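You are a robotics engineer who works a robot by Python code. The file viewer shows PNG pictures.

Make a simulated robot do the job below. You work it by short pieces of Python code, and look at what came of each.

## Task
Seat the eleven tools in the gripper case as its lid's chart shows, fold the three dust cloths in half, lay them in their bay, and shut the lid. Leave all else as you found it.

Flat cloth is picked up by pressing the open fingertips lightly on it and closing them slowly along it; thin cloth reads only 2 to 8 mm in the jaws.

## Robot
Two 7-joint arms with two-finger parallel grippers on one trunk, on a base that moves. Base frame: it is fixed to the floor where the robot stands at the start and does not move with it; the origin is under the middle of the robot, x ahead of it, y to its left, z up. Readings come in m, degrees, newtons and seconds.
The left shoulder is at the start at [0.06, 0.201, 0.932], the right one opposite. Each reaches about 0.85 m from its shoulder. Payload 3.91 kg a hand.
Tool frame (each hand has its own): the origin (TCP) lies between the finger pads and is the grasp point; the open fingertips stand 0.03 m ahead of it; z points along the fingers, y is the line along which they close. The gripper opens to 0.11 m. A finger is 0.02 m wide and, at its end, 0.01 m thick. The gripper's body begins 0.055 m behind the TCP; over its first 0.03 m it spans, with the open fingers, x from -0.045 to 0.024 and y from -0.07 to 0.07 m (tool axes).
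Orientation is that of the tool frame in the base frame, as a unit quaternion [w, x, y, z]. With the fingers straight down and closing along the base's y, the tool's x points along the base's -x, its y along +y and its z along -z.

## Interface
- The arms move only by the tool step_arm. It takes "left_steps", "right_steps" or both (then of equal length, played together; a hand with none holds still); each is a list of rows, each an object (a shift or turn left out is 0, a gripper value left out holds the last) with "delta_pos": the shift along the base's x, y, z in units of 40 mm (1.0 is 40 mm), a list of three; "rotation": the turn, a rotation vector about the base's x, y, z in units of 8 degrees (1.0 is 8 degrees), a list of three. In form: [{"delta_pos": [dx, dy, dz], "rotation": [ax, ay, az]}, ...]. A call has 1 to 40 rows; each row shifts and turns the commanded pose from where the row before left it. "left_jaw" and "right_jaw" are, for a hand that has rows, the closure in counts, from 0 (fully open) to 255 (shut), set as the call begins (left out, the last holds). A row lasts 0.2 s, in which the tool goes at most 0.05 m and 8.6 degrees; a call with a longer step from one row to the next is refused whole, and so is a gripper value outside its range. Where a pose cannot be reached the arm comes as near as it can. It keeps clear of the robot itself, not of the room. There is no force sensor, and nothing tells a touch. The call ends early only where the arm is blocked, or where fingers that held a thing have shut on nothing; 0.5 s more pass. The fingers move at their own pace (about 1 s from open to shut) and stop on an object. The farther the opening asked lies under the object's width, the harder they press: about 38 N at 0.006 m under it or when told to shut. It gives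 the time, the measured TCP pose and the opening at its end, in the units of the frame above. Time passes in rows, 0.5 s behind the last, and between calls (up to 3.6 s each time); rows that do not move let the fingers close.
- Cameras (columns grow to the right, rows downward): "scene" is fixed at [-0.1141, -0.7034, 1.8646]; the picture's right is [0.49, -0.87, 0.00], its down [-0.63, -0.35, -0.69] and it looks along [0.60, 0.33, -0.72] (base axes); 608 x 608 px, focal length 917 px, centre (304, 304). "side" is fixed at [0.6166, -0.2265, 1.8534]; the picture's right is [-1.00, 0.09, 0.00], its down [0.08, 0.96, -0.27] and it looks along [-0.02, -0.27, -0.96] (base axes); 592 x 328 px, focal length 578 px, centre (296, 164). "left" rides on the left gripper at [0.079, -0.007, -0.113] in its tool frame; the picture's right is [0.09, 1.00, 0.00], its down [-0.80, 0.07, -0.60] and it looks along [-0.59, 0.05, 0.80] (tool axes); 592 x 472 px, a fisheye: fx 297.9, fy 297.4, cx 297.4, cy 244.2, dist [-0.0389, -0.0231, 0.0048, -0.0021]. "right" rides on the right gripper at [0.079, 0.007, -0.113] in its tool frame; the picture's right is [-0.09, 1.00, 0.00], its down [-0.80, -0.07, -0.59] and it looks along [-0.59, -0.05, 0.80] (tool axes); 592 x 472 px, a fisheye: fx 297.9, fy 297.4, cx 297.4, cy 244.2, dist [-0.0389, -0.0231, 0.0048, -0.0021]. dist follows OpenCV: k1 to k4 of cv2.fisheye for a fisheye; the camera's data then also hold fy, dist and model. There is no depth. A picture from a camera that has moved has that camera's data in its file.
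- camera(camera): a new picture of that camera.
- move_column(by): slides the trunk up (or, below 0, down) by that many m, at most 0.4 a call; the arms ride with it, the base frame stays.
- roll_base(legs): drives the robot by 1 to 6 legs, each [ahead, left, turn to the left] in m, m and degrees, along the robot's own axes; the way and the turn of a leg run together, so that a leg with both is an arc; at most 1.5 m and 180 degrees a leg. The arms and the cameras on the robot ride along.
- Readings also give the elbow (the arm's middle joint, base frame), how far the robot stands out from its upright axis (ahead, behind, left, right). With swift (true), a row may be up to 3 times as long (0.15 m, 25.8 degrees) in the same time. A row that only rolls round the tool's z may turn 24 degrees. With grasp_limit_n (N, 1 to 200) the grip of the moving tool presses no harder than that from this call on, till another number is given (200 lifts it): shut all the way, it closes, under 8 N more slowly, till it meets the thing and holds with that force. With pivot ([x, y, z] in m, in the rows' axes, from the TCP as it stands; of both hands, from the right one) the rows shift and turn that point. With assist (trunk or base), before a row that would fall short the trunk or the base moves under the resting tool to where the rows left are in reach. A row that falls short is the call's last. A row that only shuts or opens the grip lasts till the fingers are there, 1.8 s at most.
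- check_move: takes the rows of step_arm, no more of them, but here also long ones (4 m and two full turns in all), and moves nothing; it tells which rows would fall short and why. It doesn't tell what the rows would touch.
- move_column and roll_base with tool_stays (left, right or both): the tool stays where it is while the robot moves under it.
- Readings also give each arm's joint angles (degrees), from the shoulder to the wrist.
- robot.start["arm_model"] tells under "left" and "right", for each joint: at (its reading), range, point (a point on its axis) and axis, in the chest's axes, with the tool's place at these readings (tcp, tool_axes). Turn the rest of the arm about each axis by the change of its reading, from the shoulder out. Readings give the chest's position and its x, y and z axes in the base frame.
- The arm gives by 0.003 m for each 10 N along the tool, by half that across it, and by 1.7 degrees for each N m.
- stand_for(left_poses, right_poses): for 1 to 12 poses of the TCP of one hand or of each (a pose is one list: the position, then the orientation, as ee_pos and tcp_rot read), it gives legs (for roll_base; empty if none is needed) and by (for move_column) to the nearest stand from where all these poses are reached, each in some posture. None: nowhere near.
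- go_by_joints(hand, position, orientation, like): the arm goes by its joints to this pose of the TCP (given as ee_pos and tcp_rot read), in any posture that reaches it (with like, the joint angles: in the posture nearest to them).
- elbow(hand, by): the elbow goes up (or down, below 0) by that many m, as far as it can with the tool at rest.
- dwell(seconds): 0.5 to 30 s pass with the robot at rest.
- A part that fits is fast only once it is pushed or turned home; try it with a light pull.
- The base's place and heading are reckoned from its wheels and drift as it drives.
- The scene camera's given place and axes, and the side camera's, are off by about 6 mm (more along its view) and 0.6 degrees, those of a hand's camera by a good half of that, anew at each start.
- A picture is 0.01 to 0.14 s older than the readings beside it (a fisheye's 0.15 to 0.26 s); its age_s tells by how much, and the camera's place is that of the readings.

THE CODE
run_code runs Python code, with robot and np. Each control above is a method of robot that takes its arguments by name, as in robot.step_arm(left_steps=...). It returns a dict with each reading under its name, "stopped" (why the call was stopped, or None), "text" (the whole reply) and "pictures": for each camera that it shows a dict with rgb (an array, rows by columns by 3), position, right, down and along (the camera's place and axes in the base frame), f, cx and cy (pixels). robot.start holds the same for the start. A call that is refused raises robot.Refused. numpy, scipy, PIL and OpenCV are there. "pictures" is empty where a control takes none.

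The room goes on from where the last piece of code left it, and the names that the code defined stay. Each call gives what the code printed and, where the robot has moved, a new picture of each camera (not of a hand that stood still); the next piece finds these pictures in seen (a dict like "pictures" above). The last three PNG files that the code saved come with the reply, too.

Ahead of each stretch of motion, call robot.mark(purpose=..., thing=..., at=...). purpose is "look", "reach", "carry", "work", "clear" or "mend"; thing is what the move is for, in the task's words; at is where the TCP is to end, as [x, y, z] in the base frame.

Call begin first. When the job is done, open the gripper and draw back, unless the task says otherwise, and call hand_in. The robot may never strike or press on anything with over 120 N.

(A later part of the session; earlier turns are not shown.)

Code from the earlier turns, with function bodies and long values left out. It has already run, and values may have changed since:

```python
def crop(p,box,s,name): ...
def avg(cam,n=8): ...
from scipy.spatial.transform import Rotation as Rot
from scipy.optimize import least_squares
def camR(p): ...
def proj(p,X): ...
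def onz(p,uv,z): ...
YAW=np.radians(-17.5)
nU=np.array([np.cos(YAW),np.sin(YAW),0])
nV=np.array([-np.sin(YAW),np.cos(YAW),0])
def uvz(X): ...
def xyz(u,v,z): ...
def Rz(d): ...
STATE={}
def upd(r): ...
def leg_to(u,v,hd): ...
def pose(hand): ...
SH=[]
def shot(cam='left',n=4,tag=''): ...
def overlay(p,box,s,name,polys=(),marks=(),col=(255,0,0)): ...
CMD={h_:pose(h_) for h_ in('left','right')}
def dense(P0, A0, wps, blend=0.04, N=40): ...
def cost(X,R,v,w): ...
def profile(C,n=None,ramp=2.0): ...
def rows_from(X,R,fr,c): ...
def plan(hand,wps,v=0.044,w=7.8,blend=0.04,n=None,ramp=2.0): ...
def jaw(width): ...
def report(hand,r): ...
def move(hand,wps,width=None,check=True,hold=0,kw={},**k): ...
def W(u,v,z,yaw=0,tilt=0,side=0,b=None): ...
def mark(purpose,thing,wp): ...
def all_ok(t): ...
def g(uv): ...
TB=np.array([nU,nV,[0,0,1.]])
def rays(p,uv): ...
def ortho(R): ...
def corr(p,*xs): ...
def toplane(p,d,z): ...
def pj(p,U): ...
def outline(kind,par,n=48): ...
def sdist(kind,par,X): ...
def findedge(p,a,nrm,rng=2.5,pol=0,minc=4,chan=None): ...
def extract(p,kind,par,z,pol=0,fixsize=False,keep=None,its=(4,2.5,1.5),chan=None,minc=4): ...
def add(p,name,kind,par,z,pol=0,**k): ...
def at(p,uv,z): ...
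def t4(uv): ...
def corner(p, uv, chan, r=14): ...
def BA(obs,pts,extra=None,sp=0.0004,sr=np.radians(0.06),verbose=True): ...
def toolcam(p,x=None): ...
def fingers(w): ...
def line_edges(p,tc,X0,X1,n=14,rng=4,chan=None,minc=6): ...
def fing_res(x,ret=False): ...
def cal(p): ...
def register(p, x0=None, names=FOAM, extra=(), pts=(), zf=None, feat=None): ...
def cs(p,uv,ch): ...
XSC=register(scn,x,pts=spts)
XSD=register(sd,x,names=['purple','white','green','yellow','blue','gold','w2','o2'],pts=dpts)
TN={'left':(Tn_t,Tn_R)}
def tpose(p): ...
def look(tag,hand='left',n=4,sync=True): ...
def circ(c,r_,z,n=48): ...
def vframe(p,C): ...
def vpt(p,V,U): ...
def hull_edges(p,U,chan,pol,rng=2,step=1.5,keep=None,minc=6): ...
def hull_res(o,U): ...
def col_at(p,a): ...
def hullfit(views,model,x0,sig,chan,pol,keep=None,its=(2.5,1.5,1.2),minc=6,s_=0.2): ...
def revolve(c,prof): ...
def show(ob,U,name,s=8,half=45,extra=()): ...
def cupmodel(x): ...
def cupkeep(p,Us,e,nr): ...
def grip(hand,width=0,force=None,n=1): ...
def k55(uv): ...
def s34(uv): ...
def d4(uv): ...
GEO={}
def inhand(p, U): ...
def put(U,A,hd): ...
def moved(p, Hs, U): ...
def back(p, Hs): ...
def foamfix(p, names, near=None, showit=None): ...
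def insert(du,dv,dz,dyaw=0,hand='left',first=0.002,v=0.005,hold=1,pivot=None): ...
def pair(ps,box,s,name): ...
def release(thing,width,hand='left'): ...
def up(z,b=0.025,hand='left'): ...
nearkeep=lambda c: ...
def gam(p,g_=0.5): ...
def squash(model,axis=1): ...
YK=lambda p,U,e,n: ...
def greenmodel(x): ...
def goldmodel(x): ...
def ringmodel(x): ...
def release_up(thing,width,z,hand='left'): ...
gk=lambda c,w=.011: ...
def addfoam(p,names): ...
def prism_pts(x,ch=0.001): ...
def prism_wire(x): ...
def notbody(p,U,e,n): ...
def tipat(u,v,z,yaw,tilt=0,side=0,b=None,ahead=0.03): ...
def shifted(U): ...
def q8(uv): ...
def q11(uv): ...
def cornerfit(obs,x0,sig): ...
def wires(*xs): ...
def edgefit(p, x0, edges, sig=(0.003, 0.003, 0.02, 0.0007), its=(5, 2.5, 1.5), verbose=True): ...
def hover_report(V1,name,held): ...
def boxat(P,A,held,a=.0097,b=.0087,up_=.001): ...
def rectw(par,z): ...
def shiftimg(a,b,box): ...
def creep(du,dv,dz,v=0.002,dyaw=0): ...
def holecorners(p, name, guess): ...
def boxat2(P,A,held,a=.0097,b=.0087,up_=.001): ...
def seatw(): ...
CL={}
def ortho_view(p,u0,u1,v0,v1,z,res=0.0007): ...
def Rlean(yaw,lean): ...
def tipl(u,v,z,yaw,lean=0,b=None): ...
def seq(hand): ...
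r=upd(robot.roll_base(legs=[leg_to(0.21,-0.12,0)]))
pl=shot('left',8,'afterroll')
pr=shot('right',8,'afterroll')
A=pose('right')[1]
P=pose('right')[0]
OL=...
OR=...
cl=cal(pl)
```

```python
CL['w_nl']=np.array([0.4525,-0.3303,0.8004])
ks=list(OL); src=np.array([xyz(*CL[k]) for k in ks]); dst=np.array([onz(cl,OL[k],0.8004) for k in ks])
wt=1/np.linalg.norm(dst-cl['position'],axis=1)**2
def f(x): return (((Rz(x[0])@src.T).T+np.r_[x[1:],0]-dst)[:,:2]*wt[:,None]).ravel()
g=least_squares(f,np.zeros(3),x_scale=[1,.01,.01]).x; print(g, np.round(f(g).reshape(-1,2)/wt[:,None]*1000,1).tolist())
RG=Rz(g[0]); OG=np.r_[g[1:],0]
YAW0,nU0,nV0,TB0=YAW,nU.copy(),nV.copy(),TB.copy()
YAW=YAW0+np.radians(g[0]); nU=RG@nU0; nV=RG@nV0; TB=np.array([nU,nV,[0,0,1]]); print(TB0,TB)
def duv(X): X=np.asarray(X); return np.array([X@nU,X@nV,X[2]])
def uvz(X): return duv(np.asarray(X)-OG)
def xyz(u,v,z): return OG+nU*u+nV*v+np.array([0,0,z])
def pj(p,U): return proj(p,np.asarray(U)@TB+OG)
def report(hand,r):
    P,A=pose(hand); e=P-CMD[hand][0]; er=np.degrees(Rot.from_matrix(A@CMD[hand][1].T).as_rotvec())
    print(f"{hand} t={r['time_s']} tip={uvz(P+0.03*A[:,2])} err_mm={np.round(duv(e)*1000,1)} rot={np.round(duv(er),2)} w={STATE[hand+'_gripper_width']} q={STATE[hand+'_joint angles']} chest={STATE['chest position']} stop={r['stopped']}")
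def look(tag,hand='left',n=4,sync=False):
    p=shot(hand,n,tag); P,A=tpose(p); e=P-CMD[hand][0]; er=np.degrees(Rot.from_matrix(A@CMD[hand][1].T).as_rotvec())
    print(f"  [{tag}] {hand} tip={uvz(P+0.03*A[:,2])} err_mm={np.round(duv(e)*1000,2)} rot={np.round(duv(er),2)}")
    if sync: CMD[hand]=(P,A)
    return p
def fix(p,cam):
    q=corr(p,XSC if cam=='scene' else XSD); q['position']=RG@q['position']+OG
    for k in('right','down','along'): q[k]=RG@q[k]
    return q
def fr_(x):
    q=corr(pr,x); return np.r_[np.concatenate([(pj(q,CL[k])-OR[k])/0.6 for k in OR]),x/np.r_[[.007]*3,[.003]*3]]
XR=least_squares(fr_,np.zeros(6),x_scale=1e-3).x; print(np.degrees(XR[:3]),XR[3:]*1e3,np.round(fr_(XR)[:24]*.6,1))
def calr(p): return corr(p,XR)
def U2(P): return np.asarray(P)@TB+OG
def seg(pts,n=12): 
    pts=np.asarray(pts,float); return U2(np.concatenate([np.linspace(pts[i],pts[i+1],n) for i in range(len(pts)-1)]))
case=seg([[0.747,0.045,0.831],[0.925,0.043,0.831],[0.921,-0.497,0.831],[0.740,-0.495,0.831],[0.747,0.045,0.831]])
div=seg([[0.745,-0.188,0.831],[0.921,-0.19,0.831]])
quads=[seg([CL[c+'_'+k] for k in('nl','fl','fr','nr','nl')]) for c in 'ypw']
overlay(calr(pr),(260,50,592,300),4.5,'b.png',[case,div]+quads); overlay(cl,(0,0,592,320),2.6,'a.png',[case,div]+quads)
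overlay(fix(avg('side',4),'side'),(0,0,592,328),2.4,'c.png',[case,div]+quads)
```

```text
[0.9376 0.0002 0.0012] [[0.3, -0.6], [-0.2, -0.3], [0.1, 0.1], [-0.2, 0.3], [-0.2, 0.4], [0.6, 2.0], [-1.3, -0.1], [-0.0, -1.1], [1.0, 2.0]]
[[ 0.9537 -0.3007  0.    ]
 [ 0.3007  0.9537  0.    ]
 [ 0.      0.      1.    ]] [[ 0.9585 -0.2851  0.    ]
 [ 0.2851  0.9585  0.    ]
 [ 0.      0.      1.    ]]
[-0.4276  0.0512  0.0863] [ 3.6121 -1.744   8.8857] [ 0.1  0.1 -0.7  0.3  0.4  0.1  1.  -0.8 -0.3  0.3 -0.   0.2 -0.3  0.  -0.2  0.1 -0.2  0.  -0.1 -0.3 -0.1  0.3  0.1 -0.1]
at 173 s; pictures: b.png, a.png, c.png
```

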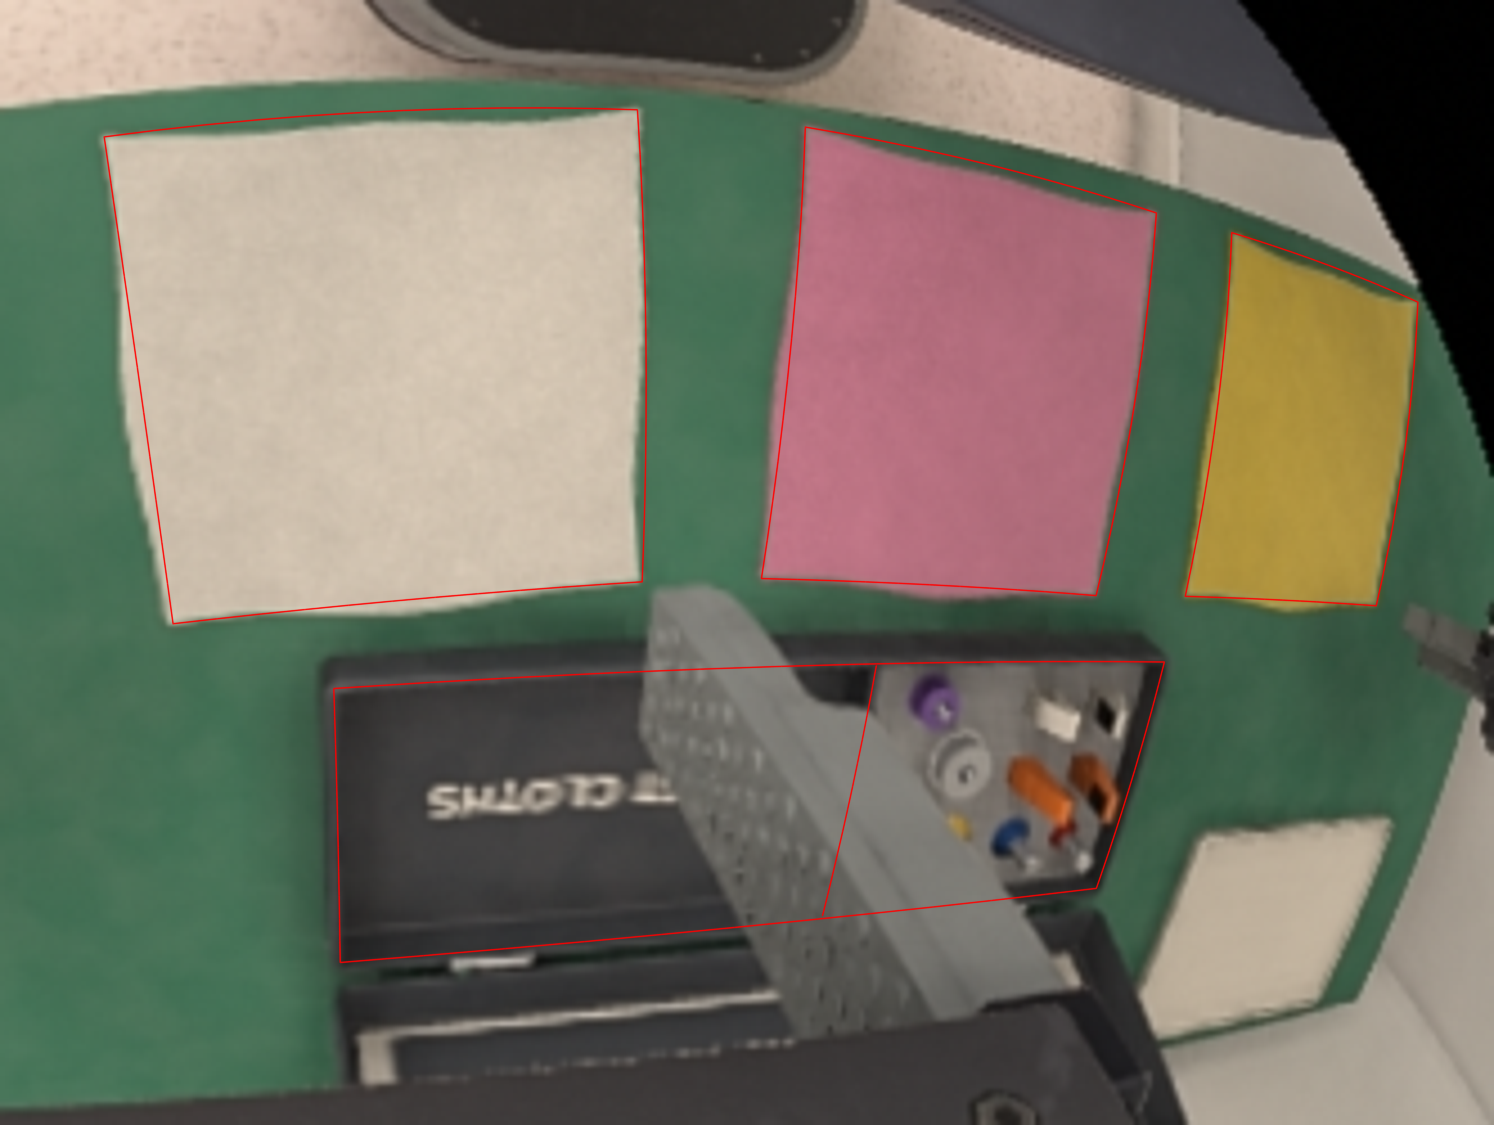

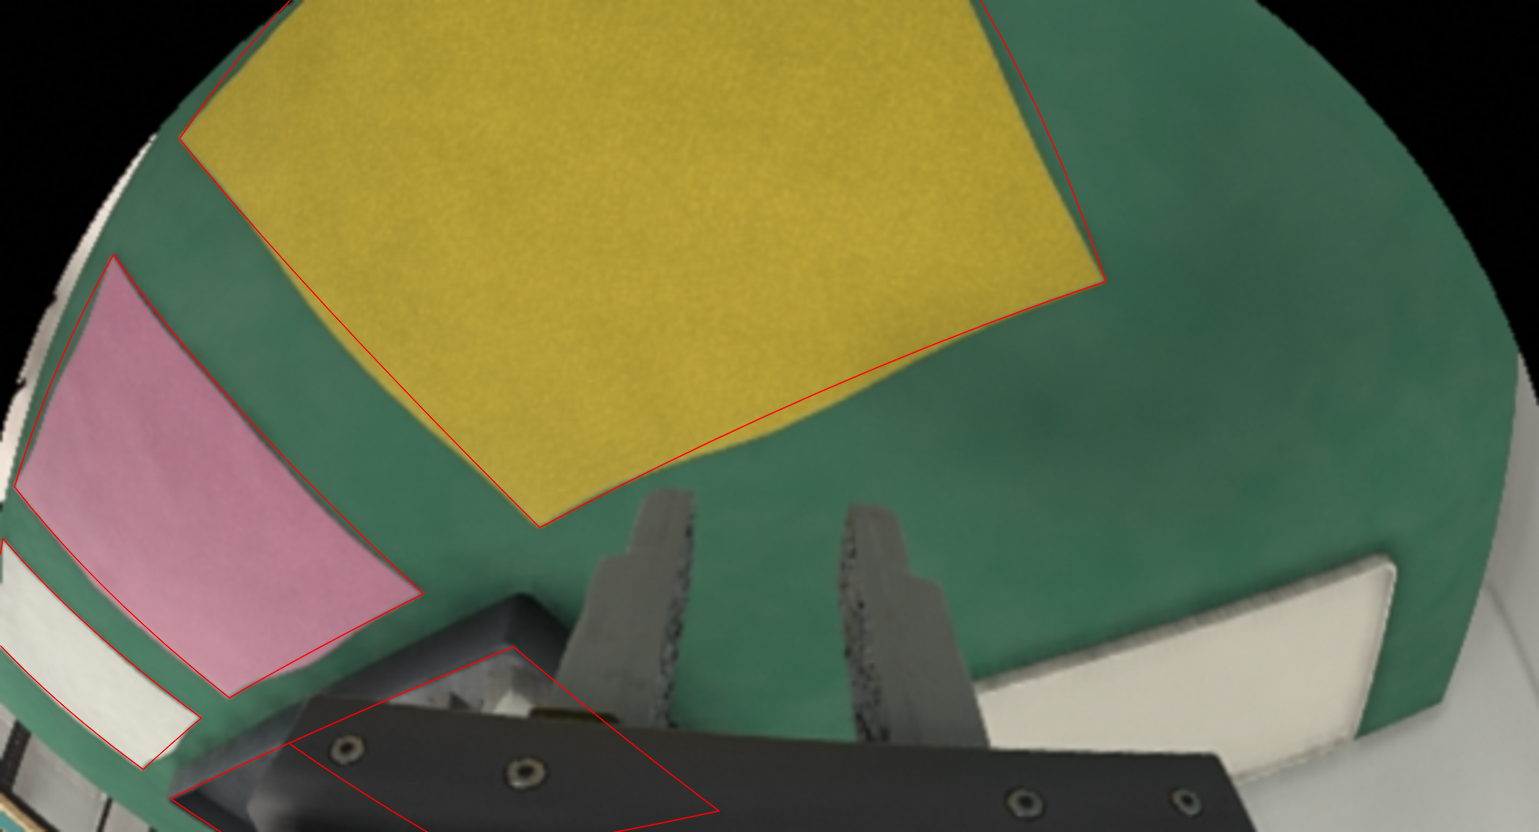

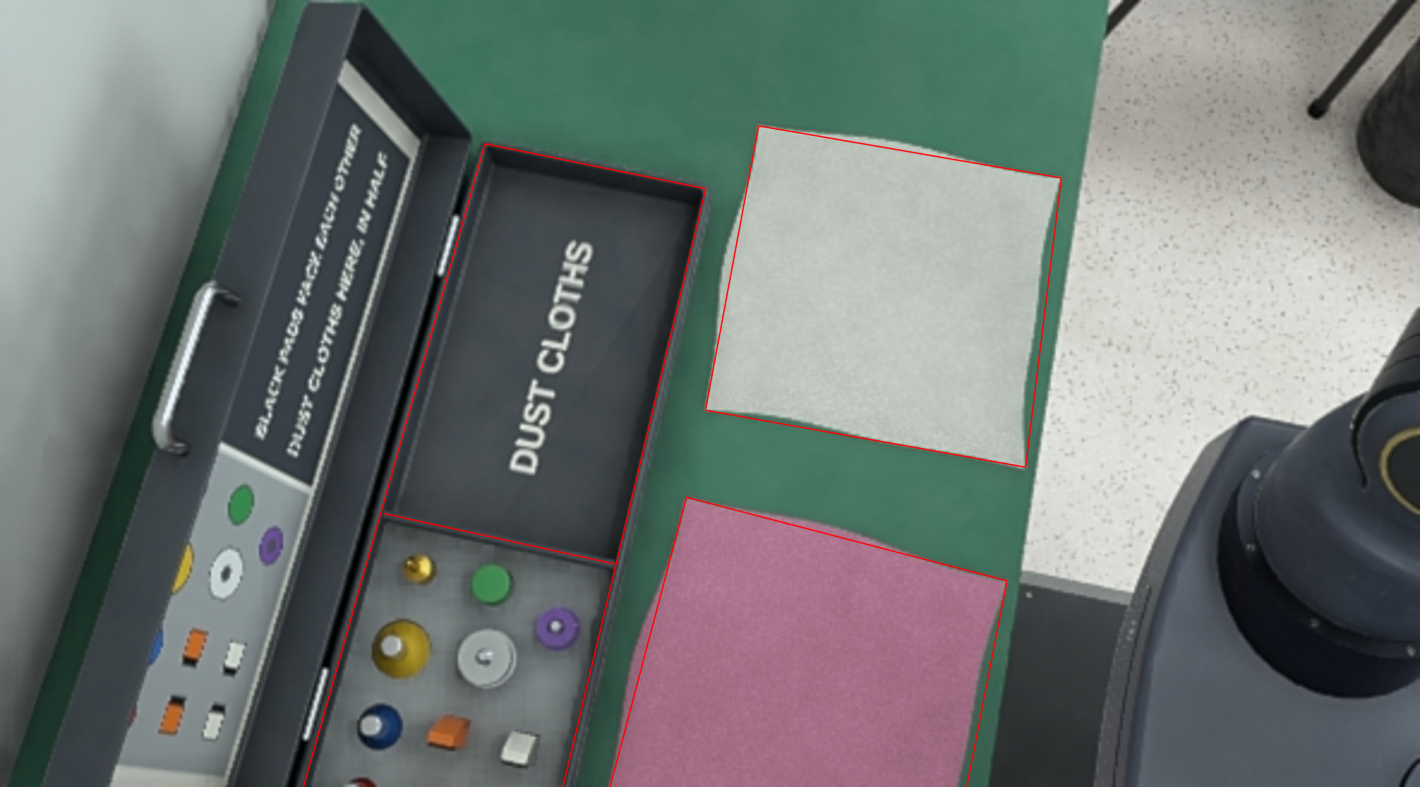

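```python
def plan2(wl,wr,v=0.044,w=7.8,blend=0.04,ramp=2.0,vf=None,n=None):
    D={h:dense(*CMD[h],wp,blend) for h,wp in (('left',wl),('right',wr))}
    inc=np.max([np.diff(cost(X,R,(v if vf is None else np.minimum(v,vf(X[1:]+0.03*R[1:].as_matrix()[:,:,2]))),w)) for X,R in D.values()],axis=0)
    c=np.r_[0,np.cumsum(inc)]; fr=profile(c[-1],n,ramp)
    return {h+'_steps':rows_from(X,R,fr,c) for h,(X,R) in D.items()}
def move2(wl,wr,width=None,check=True,hold=0,kw={},**k):
    a=plan2(wl,wr,**k)
    for h in a: a[h]=a[h]+[{'delta_pos':[0,0,0]}]*hold
    if check:
        t=robot.check_move(**a)
        if check=='only': print(len(a['left_steps']),t['text']); return a
        if not all_ok(t) or 'fall' in t['text']: print('CHECK FAILED',t['text']); raise RuntimeError('check')
    if width is not None: a['left_jaw']=a['right_jaw']=jaw(width)
    r=upd(robot.step_arm(**a,**kw))
    for h,wp in (('left',wl),('right',wr)): CMD[h]=(np.array(wp[-1][0],float),wp[-1][1]); report(h,r)
    if r['stopped']: raise RuntimeError('stopped: '+str(r['stopped']))
    return r
def grip2(width,force=None,n=1):
    z=[{'delta_pos':[0,0,0]}]*n; a=dict(left_steps=z,right_steps=z,left_jaw=jaw(width),right_jaw=jaw(width))
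    if force: a['grasp_limit_n']=force
    r=upd(robot.step_arm(**a)); report('left',r); report('right',r); return r
soft=lambda z0: (lambda T: 0.008+0.6*np.maximum(T[:,2]-z0,0))
for h in('left','right'): CMD[h]=tpose(pl if h=='left' else pr)
PIN={'y':((0.590,0.306),(0.591,0.097),0.2)}
def reach_wps(c,zt=0.7985,hi=0.875):
    (ul,vl),(ur,vr),yw=PIN[c]
    return [tipl(ul,vl,hi,-90+yw,0,0.05),tipl(ul,vl,zt,-90+yw)],[tipl(ur,vr,hi,90+yw,0,0.05),tipl(ur,vr,zt,90+yw)]
wl,wr=reach_wps('y')
a=move2(wl,wr,check='only',vf=soft(0.80))
print(np.round([np.array(x['delta_pos'])*40 for x in a['right_steps']],1)[:,2])
```

```text
23 every row is in reach
[ -5.8 -17.3 -23.1 -23.1 -23.1 -23.1 -23.1 -23.1 -23.1 -23.1 -23.1 -23.1 -23.1 -23.1 -23.1 -23.1 -23.1 -24.  -35.4 -31.  -17.4  -7.7  -2. ]
at 173 s; pictures: scene, side
```

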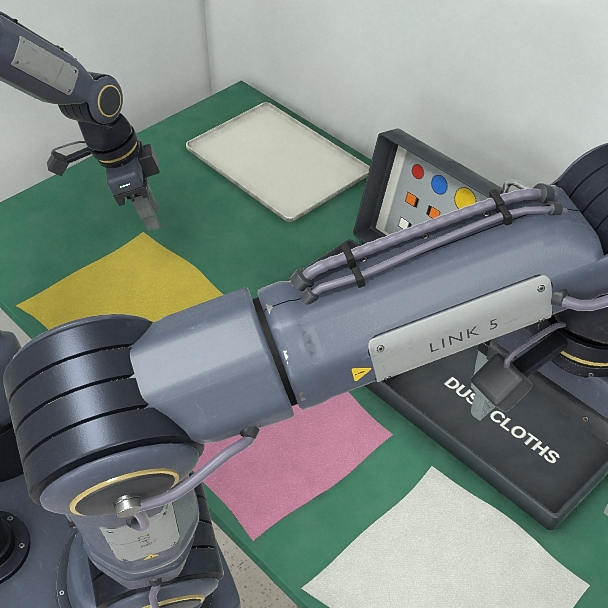

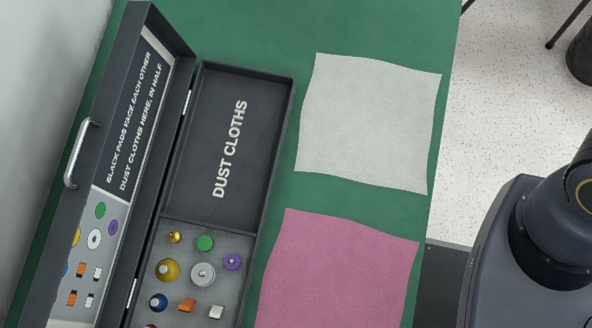

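```python
wl,wr=reach_wps('y',zt=0.808)
mark('reach','yellow dust cloth',wl[-1])
r=move2(wl,wr,width=0.05,vf=soft(0.795))
pl=look('y above','left'); pr=look('y above','right')
```

```text
left t=178.1 tip=[0.5906 0.3067 0.8075] err_mm=[ 0.6  0.8 -0.5] rot=[-0.32 -0.05  0.26] w=0.0496 q=[42.0, 41.1, 4.9, 105.1, -43.2, 27.6, -90.0] chest=[0.1727, -0.173, 1.1321] stop=None
right t=178.1 tip=[0.5899 0.0973 0.8091] err_mm=[-1.3  0.3  1.1] rot=[ 0.05 -0.32 -0.06] w=0.0501 q=[-33.5, 85.4, 26.9, 70.6, -55.0, 55.3, -7.4] chest=[0.1727, -0.173, 1.1321] stop=None
  [y above] left tip=[0.5909 0.3057 0.8076] err_mm=[ 0.95 -0.11 -0.4 ] rot=[-0.38  0.08  0.21]
  [y above] right tip=[0.5896 0.0972 0.8091] err_mm=[-1.53  0.14  1.05] rot=[ 0.14 -0.19  0.05]
at 178 s; pictures: scene, right, left, side
```

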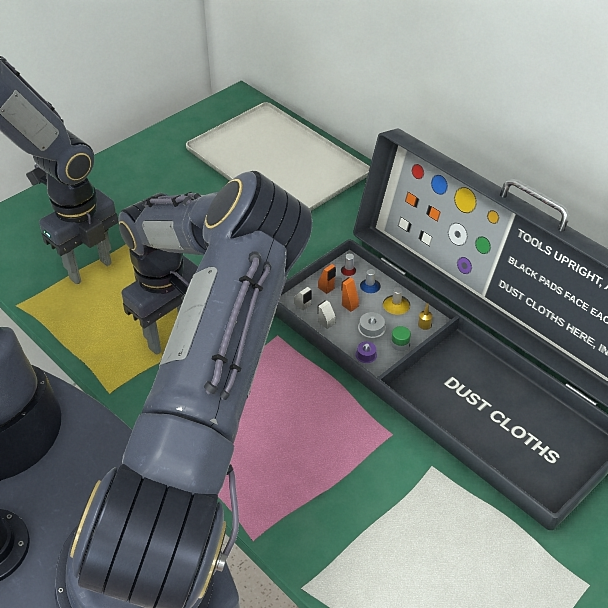

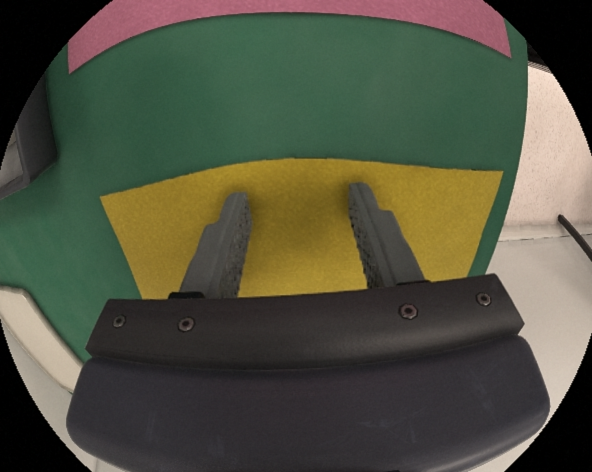

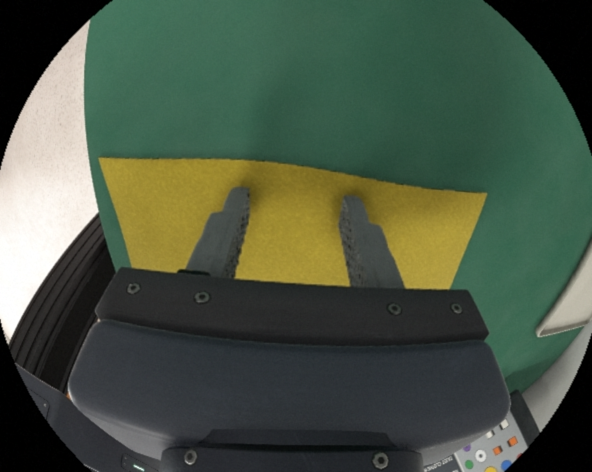

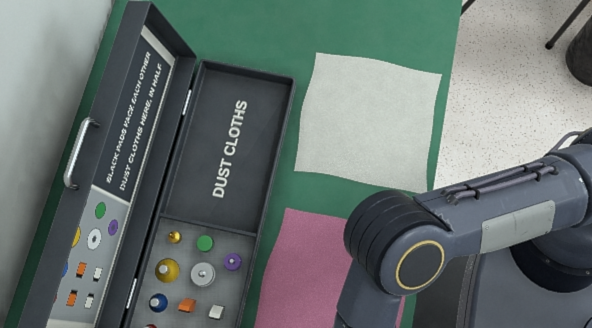

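```python
cl=cal(pl); cr=calr(pr)
for nm,p,pts in (('L',cl,[(98,157),(487,193)]),('R',cr,[(100,196.5),(503,171)]),('Rraw',pr,[(100,196.5),(503,171)])):
    Q=[at(p,uv,0.8004) for uv in pts]; print(nm,Q,np.mean(Q,0),np.linalg.norm(Q[0]-Q[1]))
print(at(cl,(297,165),.8004),at(cr,(300,158),.8004))
def tips(h,p,w):
    P,A=tpose(p); return [np.array([P+A@np.array([x,s*y,0.03]) for x,y in((.01,w/2),(.01,w/2+.01),(-.01,w/2+.01),(-.01,w/2),(.01,w/2))]) for s in(1,-1)]
overlay(cl,(80,120,520,300),3.2,'a.png',tips('left',pl,.05)+quads); overlay(cr,(80,120,520,300),3.2,'b.png',tips('right',pr,.05)+quads)
```

```text
L [array([0.4636, 0.3303]), array([0.7149, 0.3287])] [0.5893 0.3295] 0.25123740887503737
R [array([0.713 , 0.0809]), array([0.456, 0.084])] [0.5845 0.0825] 0.2570015547378014
Rraw [array([0.7236, 0.0788]), array([0.4528, 0.0818])] [0.5882 0.0803] 0.27081819695166115
[0.59   0.3273] [0.5828 0.0756]
at 178 s; pictures: a.png, b.png
```

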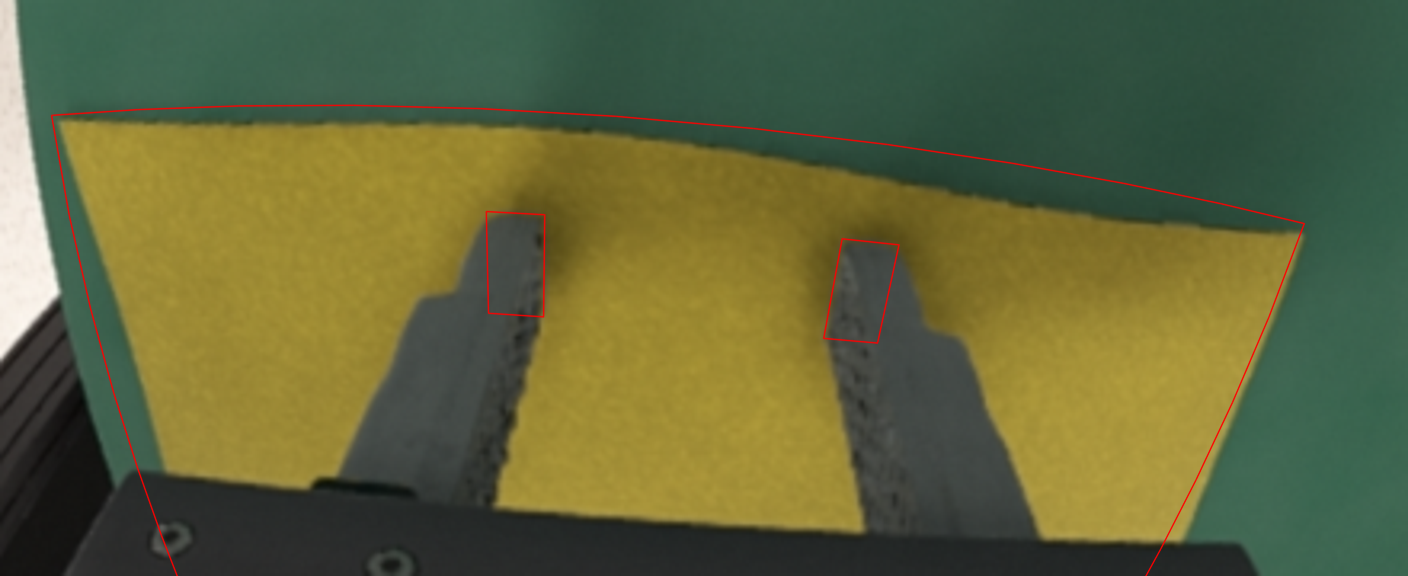

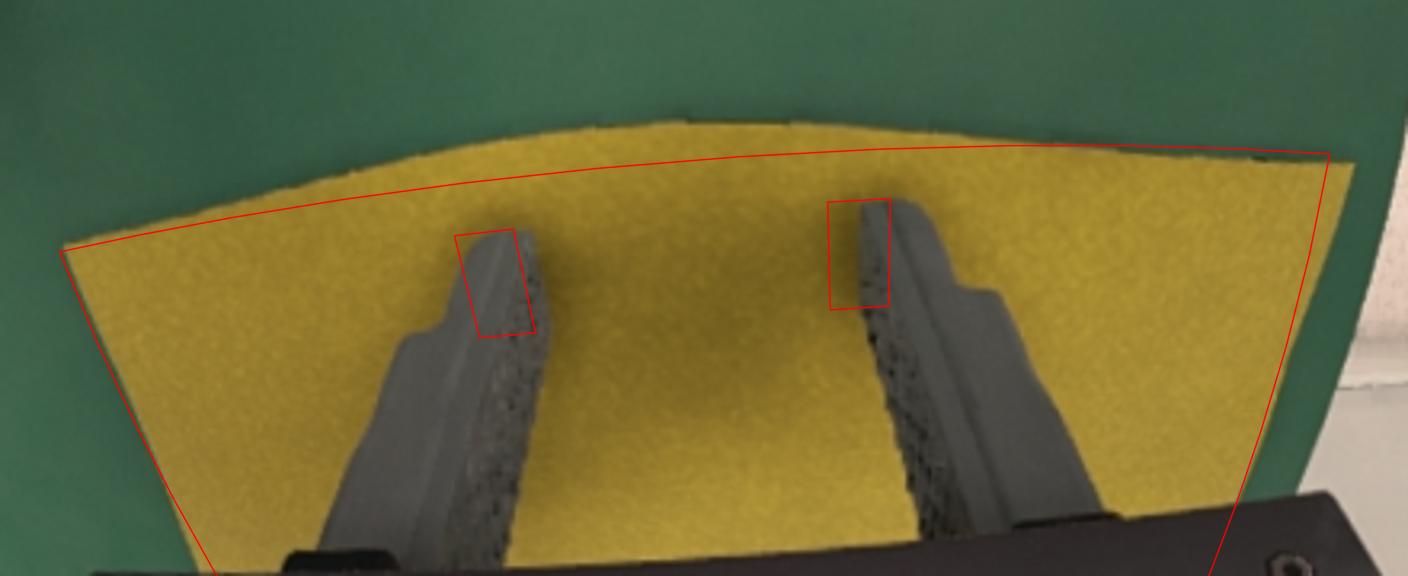

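```python
pr0=[p for p in SH if p['tag']=='afterroll' and p['cam']=='right'][0]
OR2={'y_fr':(100,196.3),'y_nr':(503,170.6),'p_fl':(69,73.5),'p_nl':(512,58)}
Pt,At=tpose(pr); TP=[(Pt+At@np.array([.01,-.025,.03]),(np.array([531,229])+.5)/3.2-.5+[80,120]),(Pt+At@np.array([.01,.025,.03]),(np.array([862,200])+.5)/3.2-.5+[80,120])]
def fr_(x):
    q=corr(pr0,x[:6]); q2=corr(pr,x[:6]); d=np.r_[x[6:8],0]
    return np.r_[np.concatenate([(pj(q,CL[k]+d)-OR[k])/0.8 for k in OR]),np.concatenate([(pj(q2,CL[k]+d)-np.array(OR2[k]))/1.0 for k in OR2]),np.concatenate([(proj(q2,X)-uv)/0.5 for X,uv in TP]),x/np.r_[[.007]*3,[.004,.004,.01],[.002]*2]]
x=least_squares(fr_,np.zeros(8),x_scale=1e-3).x; XR=x[:6]; print(np.degrees(x[:3]),x[3:]*1e3,np.round(fr_(x)[:36],1))
cr=calr(pr); Q=[at(cr,OR2[k],0.8004) for k in('y_fr','y_nr')]; print(Q,np.mean(Q,0),np.linalg.norm(Q[0]-Q[1]), at(cr,(300,158),.8004))
overlay(cr,(40,20,540,300),2.8,'b.png',tips('right',pr,.05)+quads)
```

```text
[-0.1935  0.5977  0.1131] [-2.0197 -1.8656 13.4454 -2.1279  0.3475] [ 0.4 -1.1  0.  -0.1  0.7  0.3  0.9 -1.   0.4  0.3  0.2  0.5 -0.5  0.4 -0.3  0.5 -0.4  0.4 -0.4  0.  -0.9  0.7 -0.6  0.4  0.   1.6  1.9 -1.5 -1.   0.6  0.1
 -0.9  1.9 -1.  -2.2  0.8]
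[array([0.7127, 0.0811]), array([0.4629, 0.0835])] [0.5878 0.0823] 0.24975624231519408 [0.5871 0.0759]
at 178 s; pictures: b.png
```

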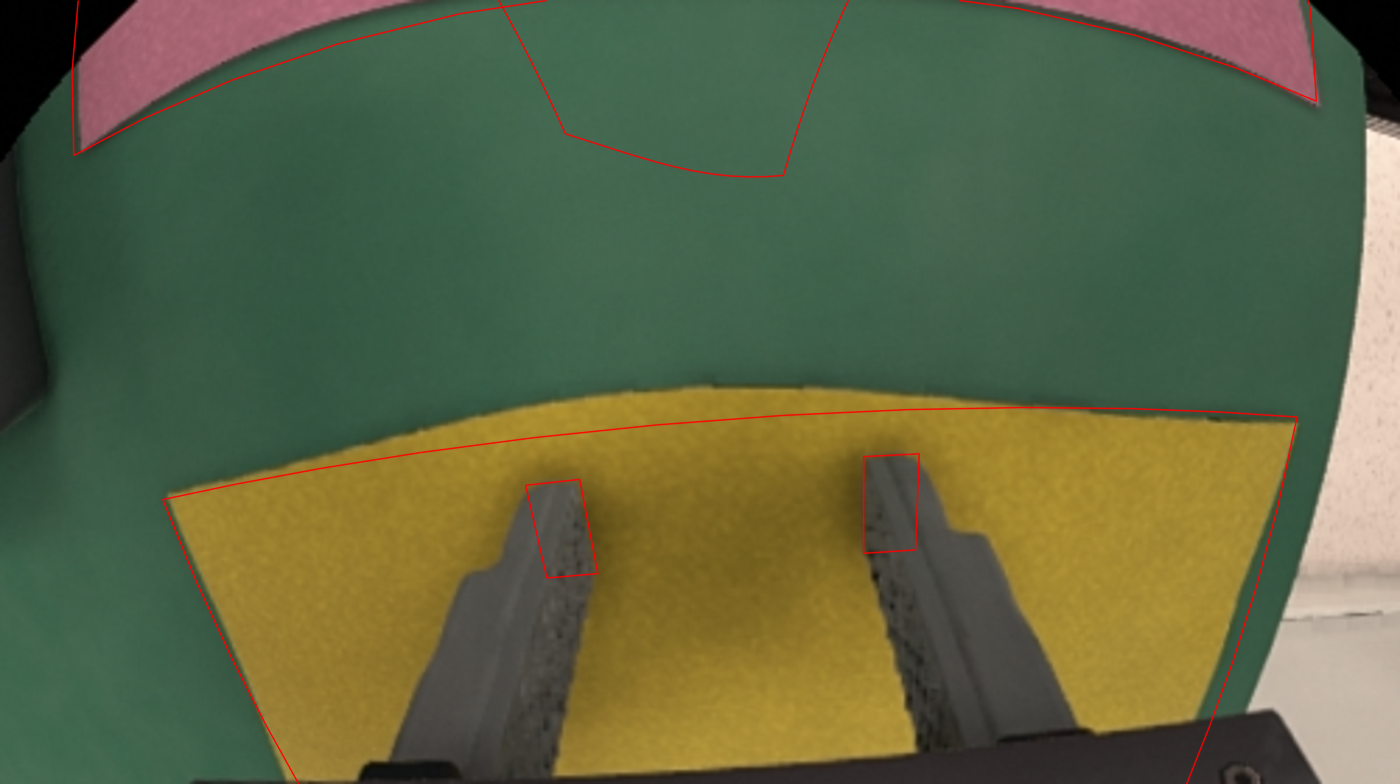

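```python
CMD['left']=tpose(pl); CMD['right']=tpose(pr)
wl=[tipl(0.591,0.306,0.798,-89.8)]; wr=[tipl(0.590,0.097,0.798,90.2)]
mark('reach','yellow dust cloth',wl[-1])
r=move2(wl,wr,v=0.006)
pl=look('y press','left'); pr=look('y press','right')
```

```text
left t=179.4 tip=[0.5911 0.3062 0.8015] err_mm=[0.1 0.  3.5] rot=[ 0.41 -0.02 -0.31] w=0.0496 q=[40.9, 42.3, 3.5, 104.9, -44.5, 26.5, -88.8] chest=[0.1715, -0.1736, 1.1323] stop=None
right t=179.4 tip=[0.5893 0.097  0.8014] err_mm=[-0.6 -0.   3.4] rot=[-0.02  0.16 -0.31] w=0.0501 q=[-33.4, 86.6, 26.7, 69.6, -54.7, 55.2, -7.7] chest=[0.1715, -0.1736, 1.1323] stop=None
  [y press] left tip=[0.5914 0.3053 0.8016] err_mm=[ 0.44 -0.85  3.55] rot=[ 0.31  0.04 -0.39]
  [y press] right tip=[0.5889 0.0969 0.8014] err_mm=[-0.95 -0.12  3.38] rot=[-0.03  0.23 -0.27]
at 179 s; pictures: scene, right, left, side
```

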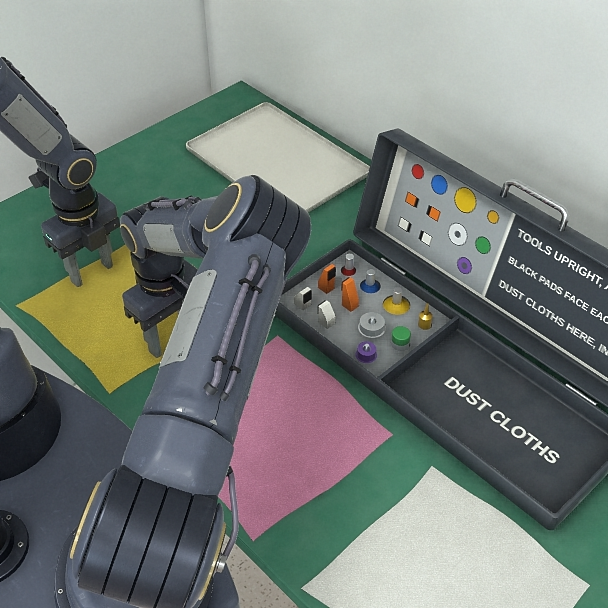

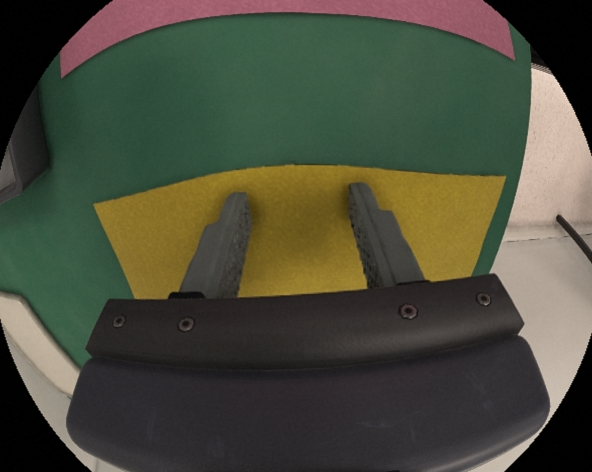

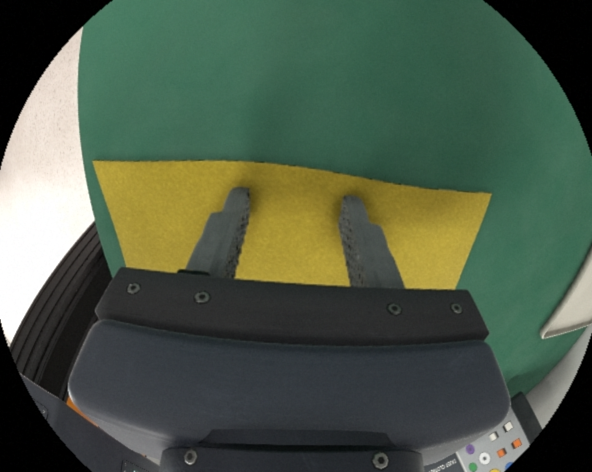

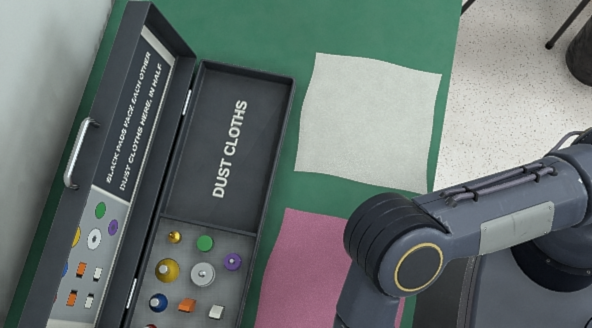

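```python
mark('work','yellow dust cloth',wl[-1])
r=grip2(0,force=7.5)
pl=look('y pinch','left'); pr=look('y pinch','right')
```

```text
left t=184.9 tip=[0.592  0.3064 0.8014] err_mm=[0.9 0.1 3.4] rot=[ 0.69 -0.23 -0.47] w=0.0025 q=[40.6, 42.2, 3.2, 105.0, -44.8, 26.2, -88.4] chest=[0.172, -0.1735, 1.1321] stop=None
right t=184.9 tip=[0.59   0.0975 0.8014] err_mm=[-0.   0.5  3.4] rot=[ 0.16  0.02 -0.15] w=0.0204 q=[-33.4, 86.5, 26.6, 69.7, -54.7, 54.9, -7.8] chest=[0.172, -0.1735, 1.1321] stop=None
  [y pinch] left tip=[0.5923 0.3055 0.8016] err_mm=[ 1.27 -0.77  3.56] rot=[ 0.55 -0.14 -0.44]
  [y pinch] right tip=[0.5896 0.0974 0.8014] err_mm=[-0.35  0.36  3.44] rot=[ 0.15  0.17 -0.11]
at 185 s; pictures: scene, right, left, side
```

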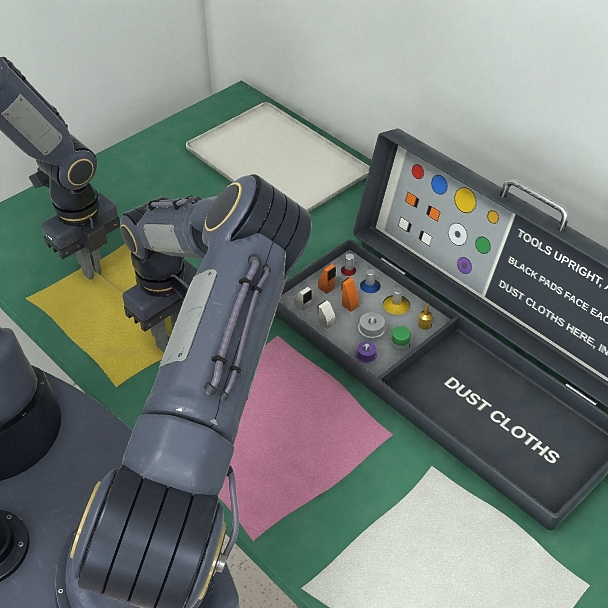

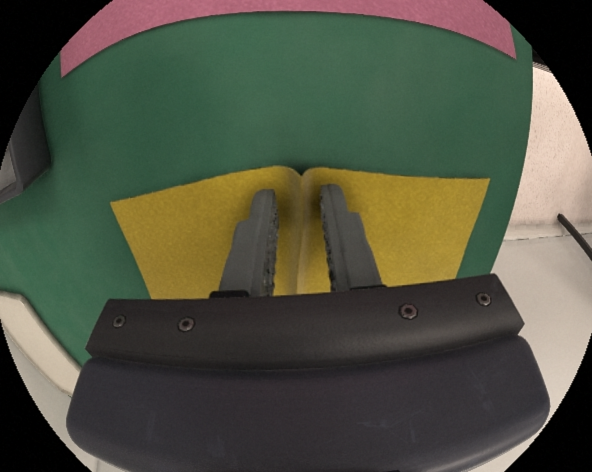

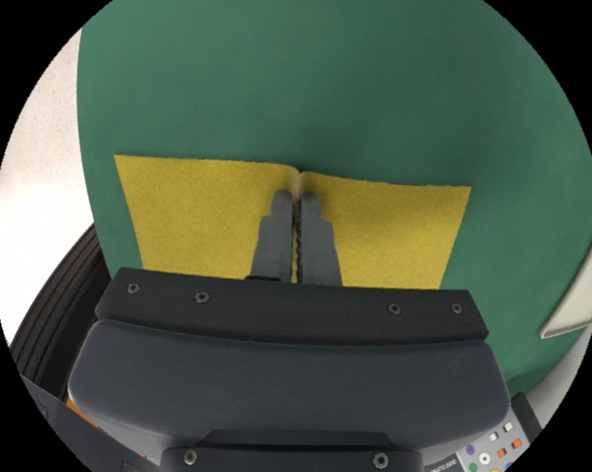

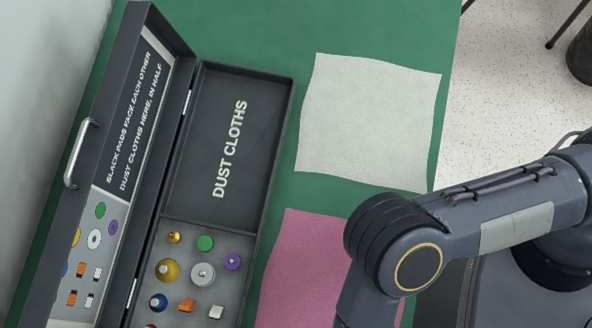

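```python
r=grip2(0,force=20)
pl=look('y pinch2','left'); pr=look('y pinch2','right')
crop(pl,(100,130,500,300),3.4,'a.png'); crop(pr,(100,130,500,300),3.4,'b.png')
```

```text
left t=185.7 tip=[0.592  0.3065 0.8014] err_mm=[0.9 0.1 3.4] rot=[ 0.69 -0.23 -0.47] w=0.0025 q=[40.6, 42.2, 3.2, 105.0, -44.8, 26.2, -88.4] chest=[0.1719, -0.1734, 1.1321] stop=None
right t=185.7 tip=[0.5902 0.0975 0.8014] err_mm=[0.2 0.4 3.4] rot=[ 0.16  0.02 -0.06] w=0.0043 q=[-32.8, 86.8, 27.6, 69.7, -56.0, 55.5, -7.5] chest=[0.1719, -0.1734, 1.1321] stop=None
  [y pinch2] left tip=[0.5924 0.3055 0.8016] err_mm=[ 1.28 -0.78  3.57] rot=[ 0.54 -0.14 -0.43]
  [y pinch2] right tip=[0.5897 0.0974 0.8014] err_mm=[-0.2   0.28  3.41] rot=[0.21 0.2  0.01]
at 186 s; pictures: scene, right, side, a.png, b.png
```

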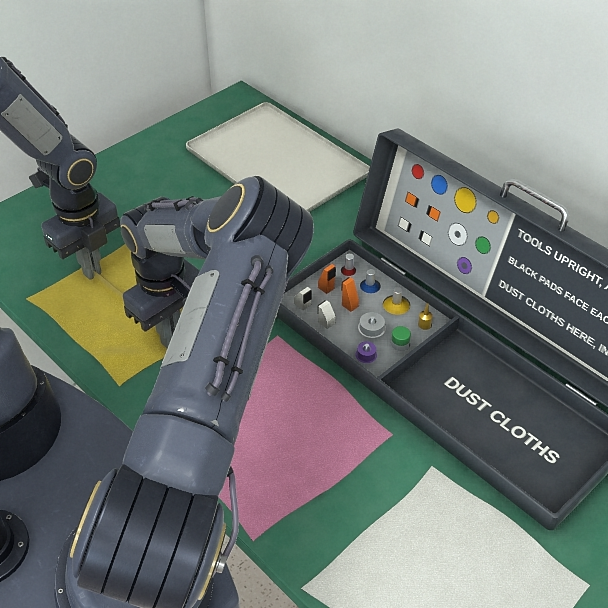

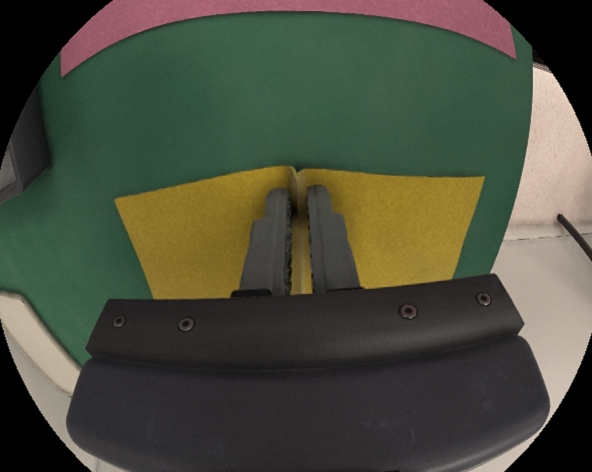

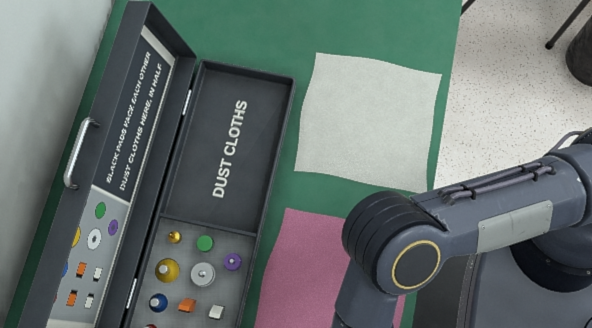

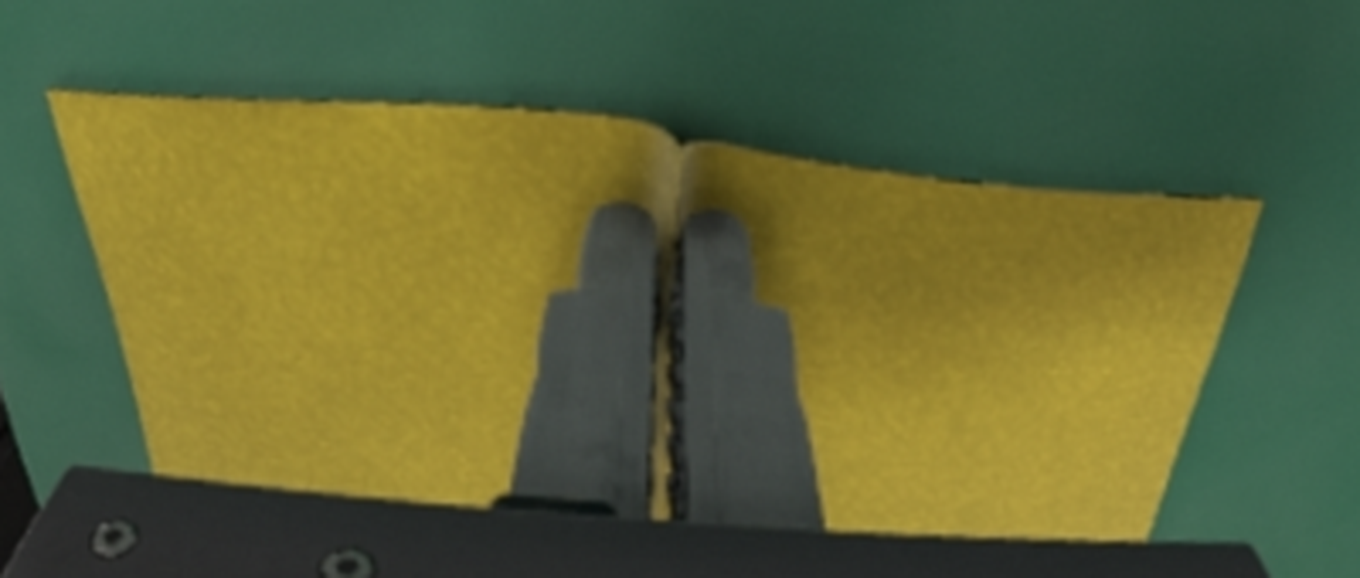

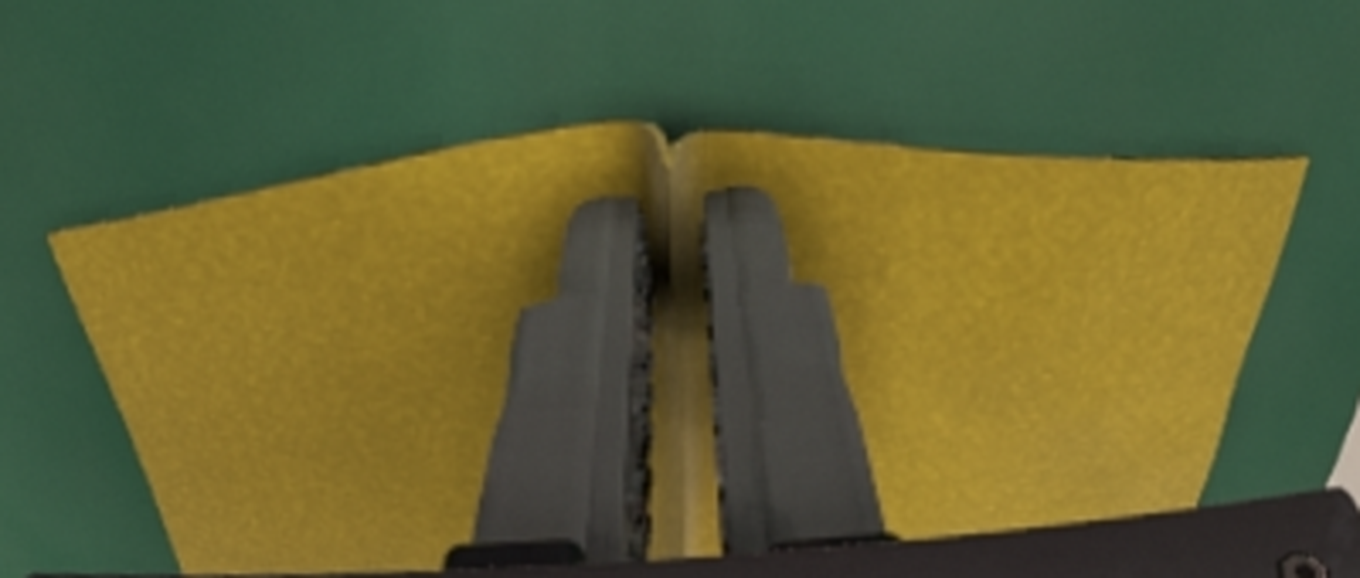

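```python
pl=look('y pinch3','left'); pr=look('y pinch3','right'); print(pr['r'].get('right_gripper_width'),pr['r'].get('time_s'),pr.get('age_s'),list(pr['r'])[:8])
crop(pr,(100,130,500,300),3.4,'b.png')
cl=cal(pl); cr=calr(pr)
for p,pts in ((cl,[(114,156),(471.5,188.5)]),(cr,[(114,198.5),(485,176)])):
    Q=[at(p,uv,0.8004) for uv in pts]; print(Q,np.mean(Q,0),np.linalg.norm(Q[0]-Q[1]))
```

```text
[y pinch3] left tip=[0.5924 0.3055 0.8016] err_mm=[ 1.28 -0.78  3.57] rot=[ 0.54 -0.14 -0.43]
  [y pinch3] right tip=[0.5897 0.0974 0.8014] err_mm=[-0.2   0.28  3.41] rot=[0.21 0.2  0.01]
None None 0.187 ['stopped', 'text', 'taken']
[array([0.4836, 0.3334]), array([0.6982, 0.3299])] [0.5909 0.3317] 0.21465300719999536
[array([0.6947, 0.081 ]), array([0.4829, 0.0849])] [0.5888 0.083 ] 0.2118953671024736
at 186 s; pictures: b.png
```

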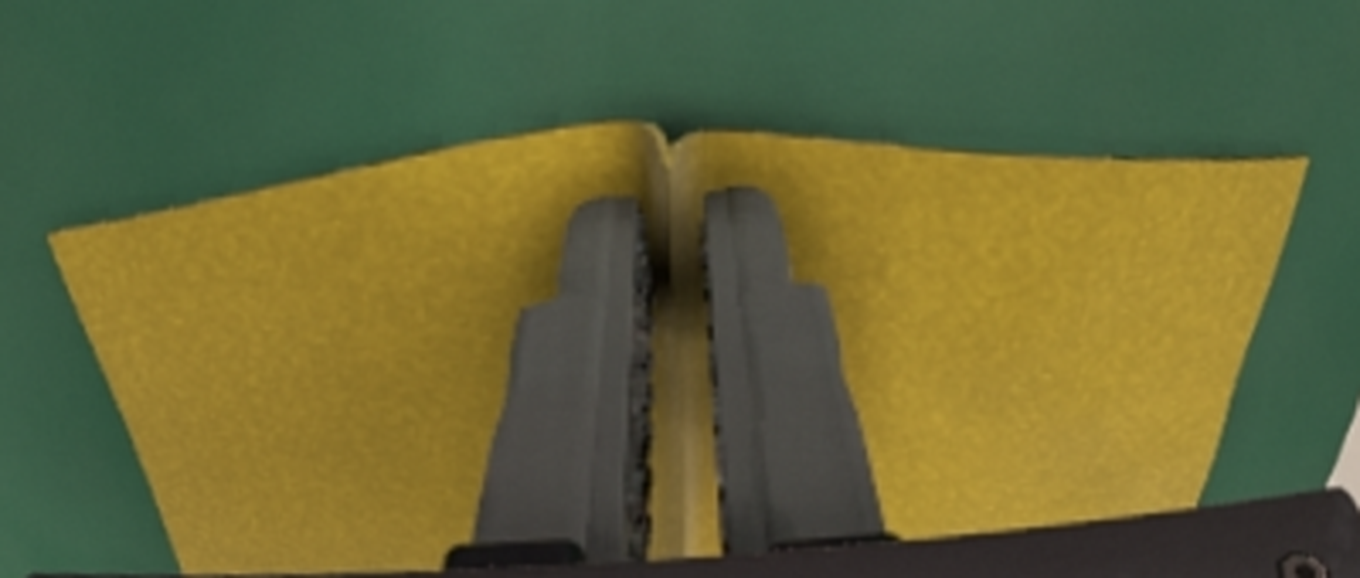

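```python
wl=[tipl(0.591,0.306,0.96,-89.8)]; wr=[tipl(0.590,0.097,0.96,90.2)]
mark('work','yellow dust cloth (fold in half)',wl[-1])
r=move2(wl,wr,v=0.025,ramp=3,vf=lambda T:0.004+0.8*np.maximum(T[:,2]-0.798,0))
pl=look('y lift','left'); pr=look('y lift','right')
```

```text
left t=188.4 tip=[0.5913 0.3066 0.9602] err_mm=[0.3 0.3 0.2] rot=[ 0.57  0.   -0.31] w=0.0025 q=[42.8, 19.3, 14.0, 106.5, -30.7, 48.1, -99.9] chest=[0.1726, -0.1731, 1.1307] stop=None
right t=188.4 tip=[0.5899 0.0972 0.9606] err_mm=[-0.   0.1  0.6] rot=[ 0.14  0.18 -0.06] w=0.0025 q=[-34.4, 70.4, 34.7, 71.3, -47.7, 70.7, -10.7] chest=[0.1726, -0.1731, 1.1307] stop=None
  [y lift] left tip=[0.5915 0.3055 0.9604] err_mm=[ 0.49 -0.73  0.4 ] rot=[ 0.42  0.06 -0.35]
  [y lift] right tip=[0.5898 0.0971 0.9605] err_mm=[-0.01  0.    0.47] rot=[ 0.19  0.26 -0.01]
at 189 s; pictures: scene, right, left, side
```

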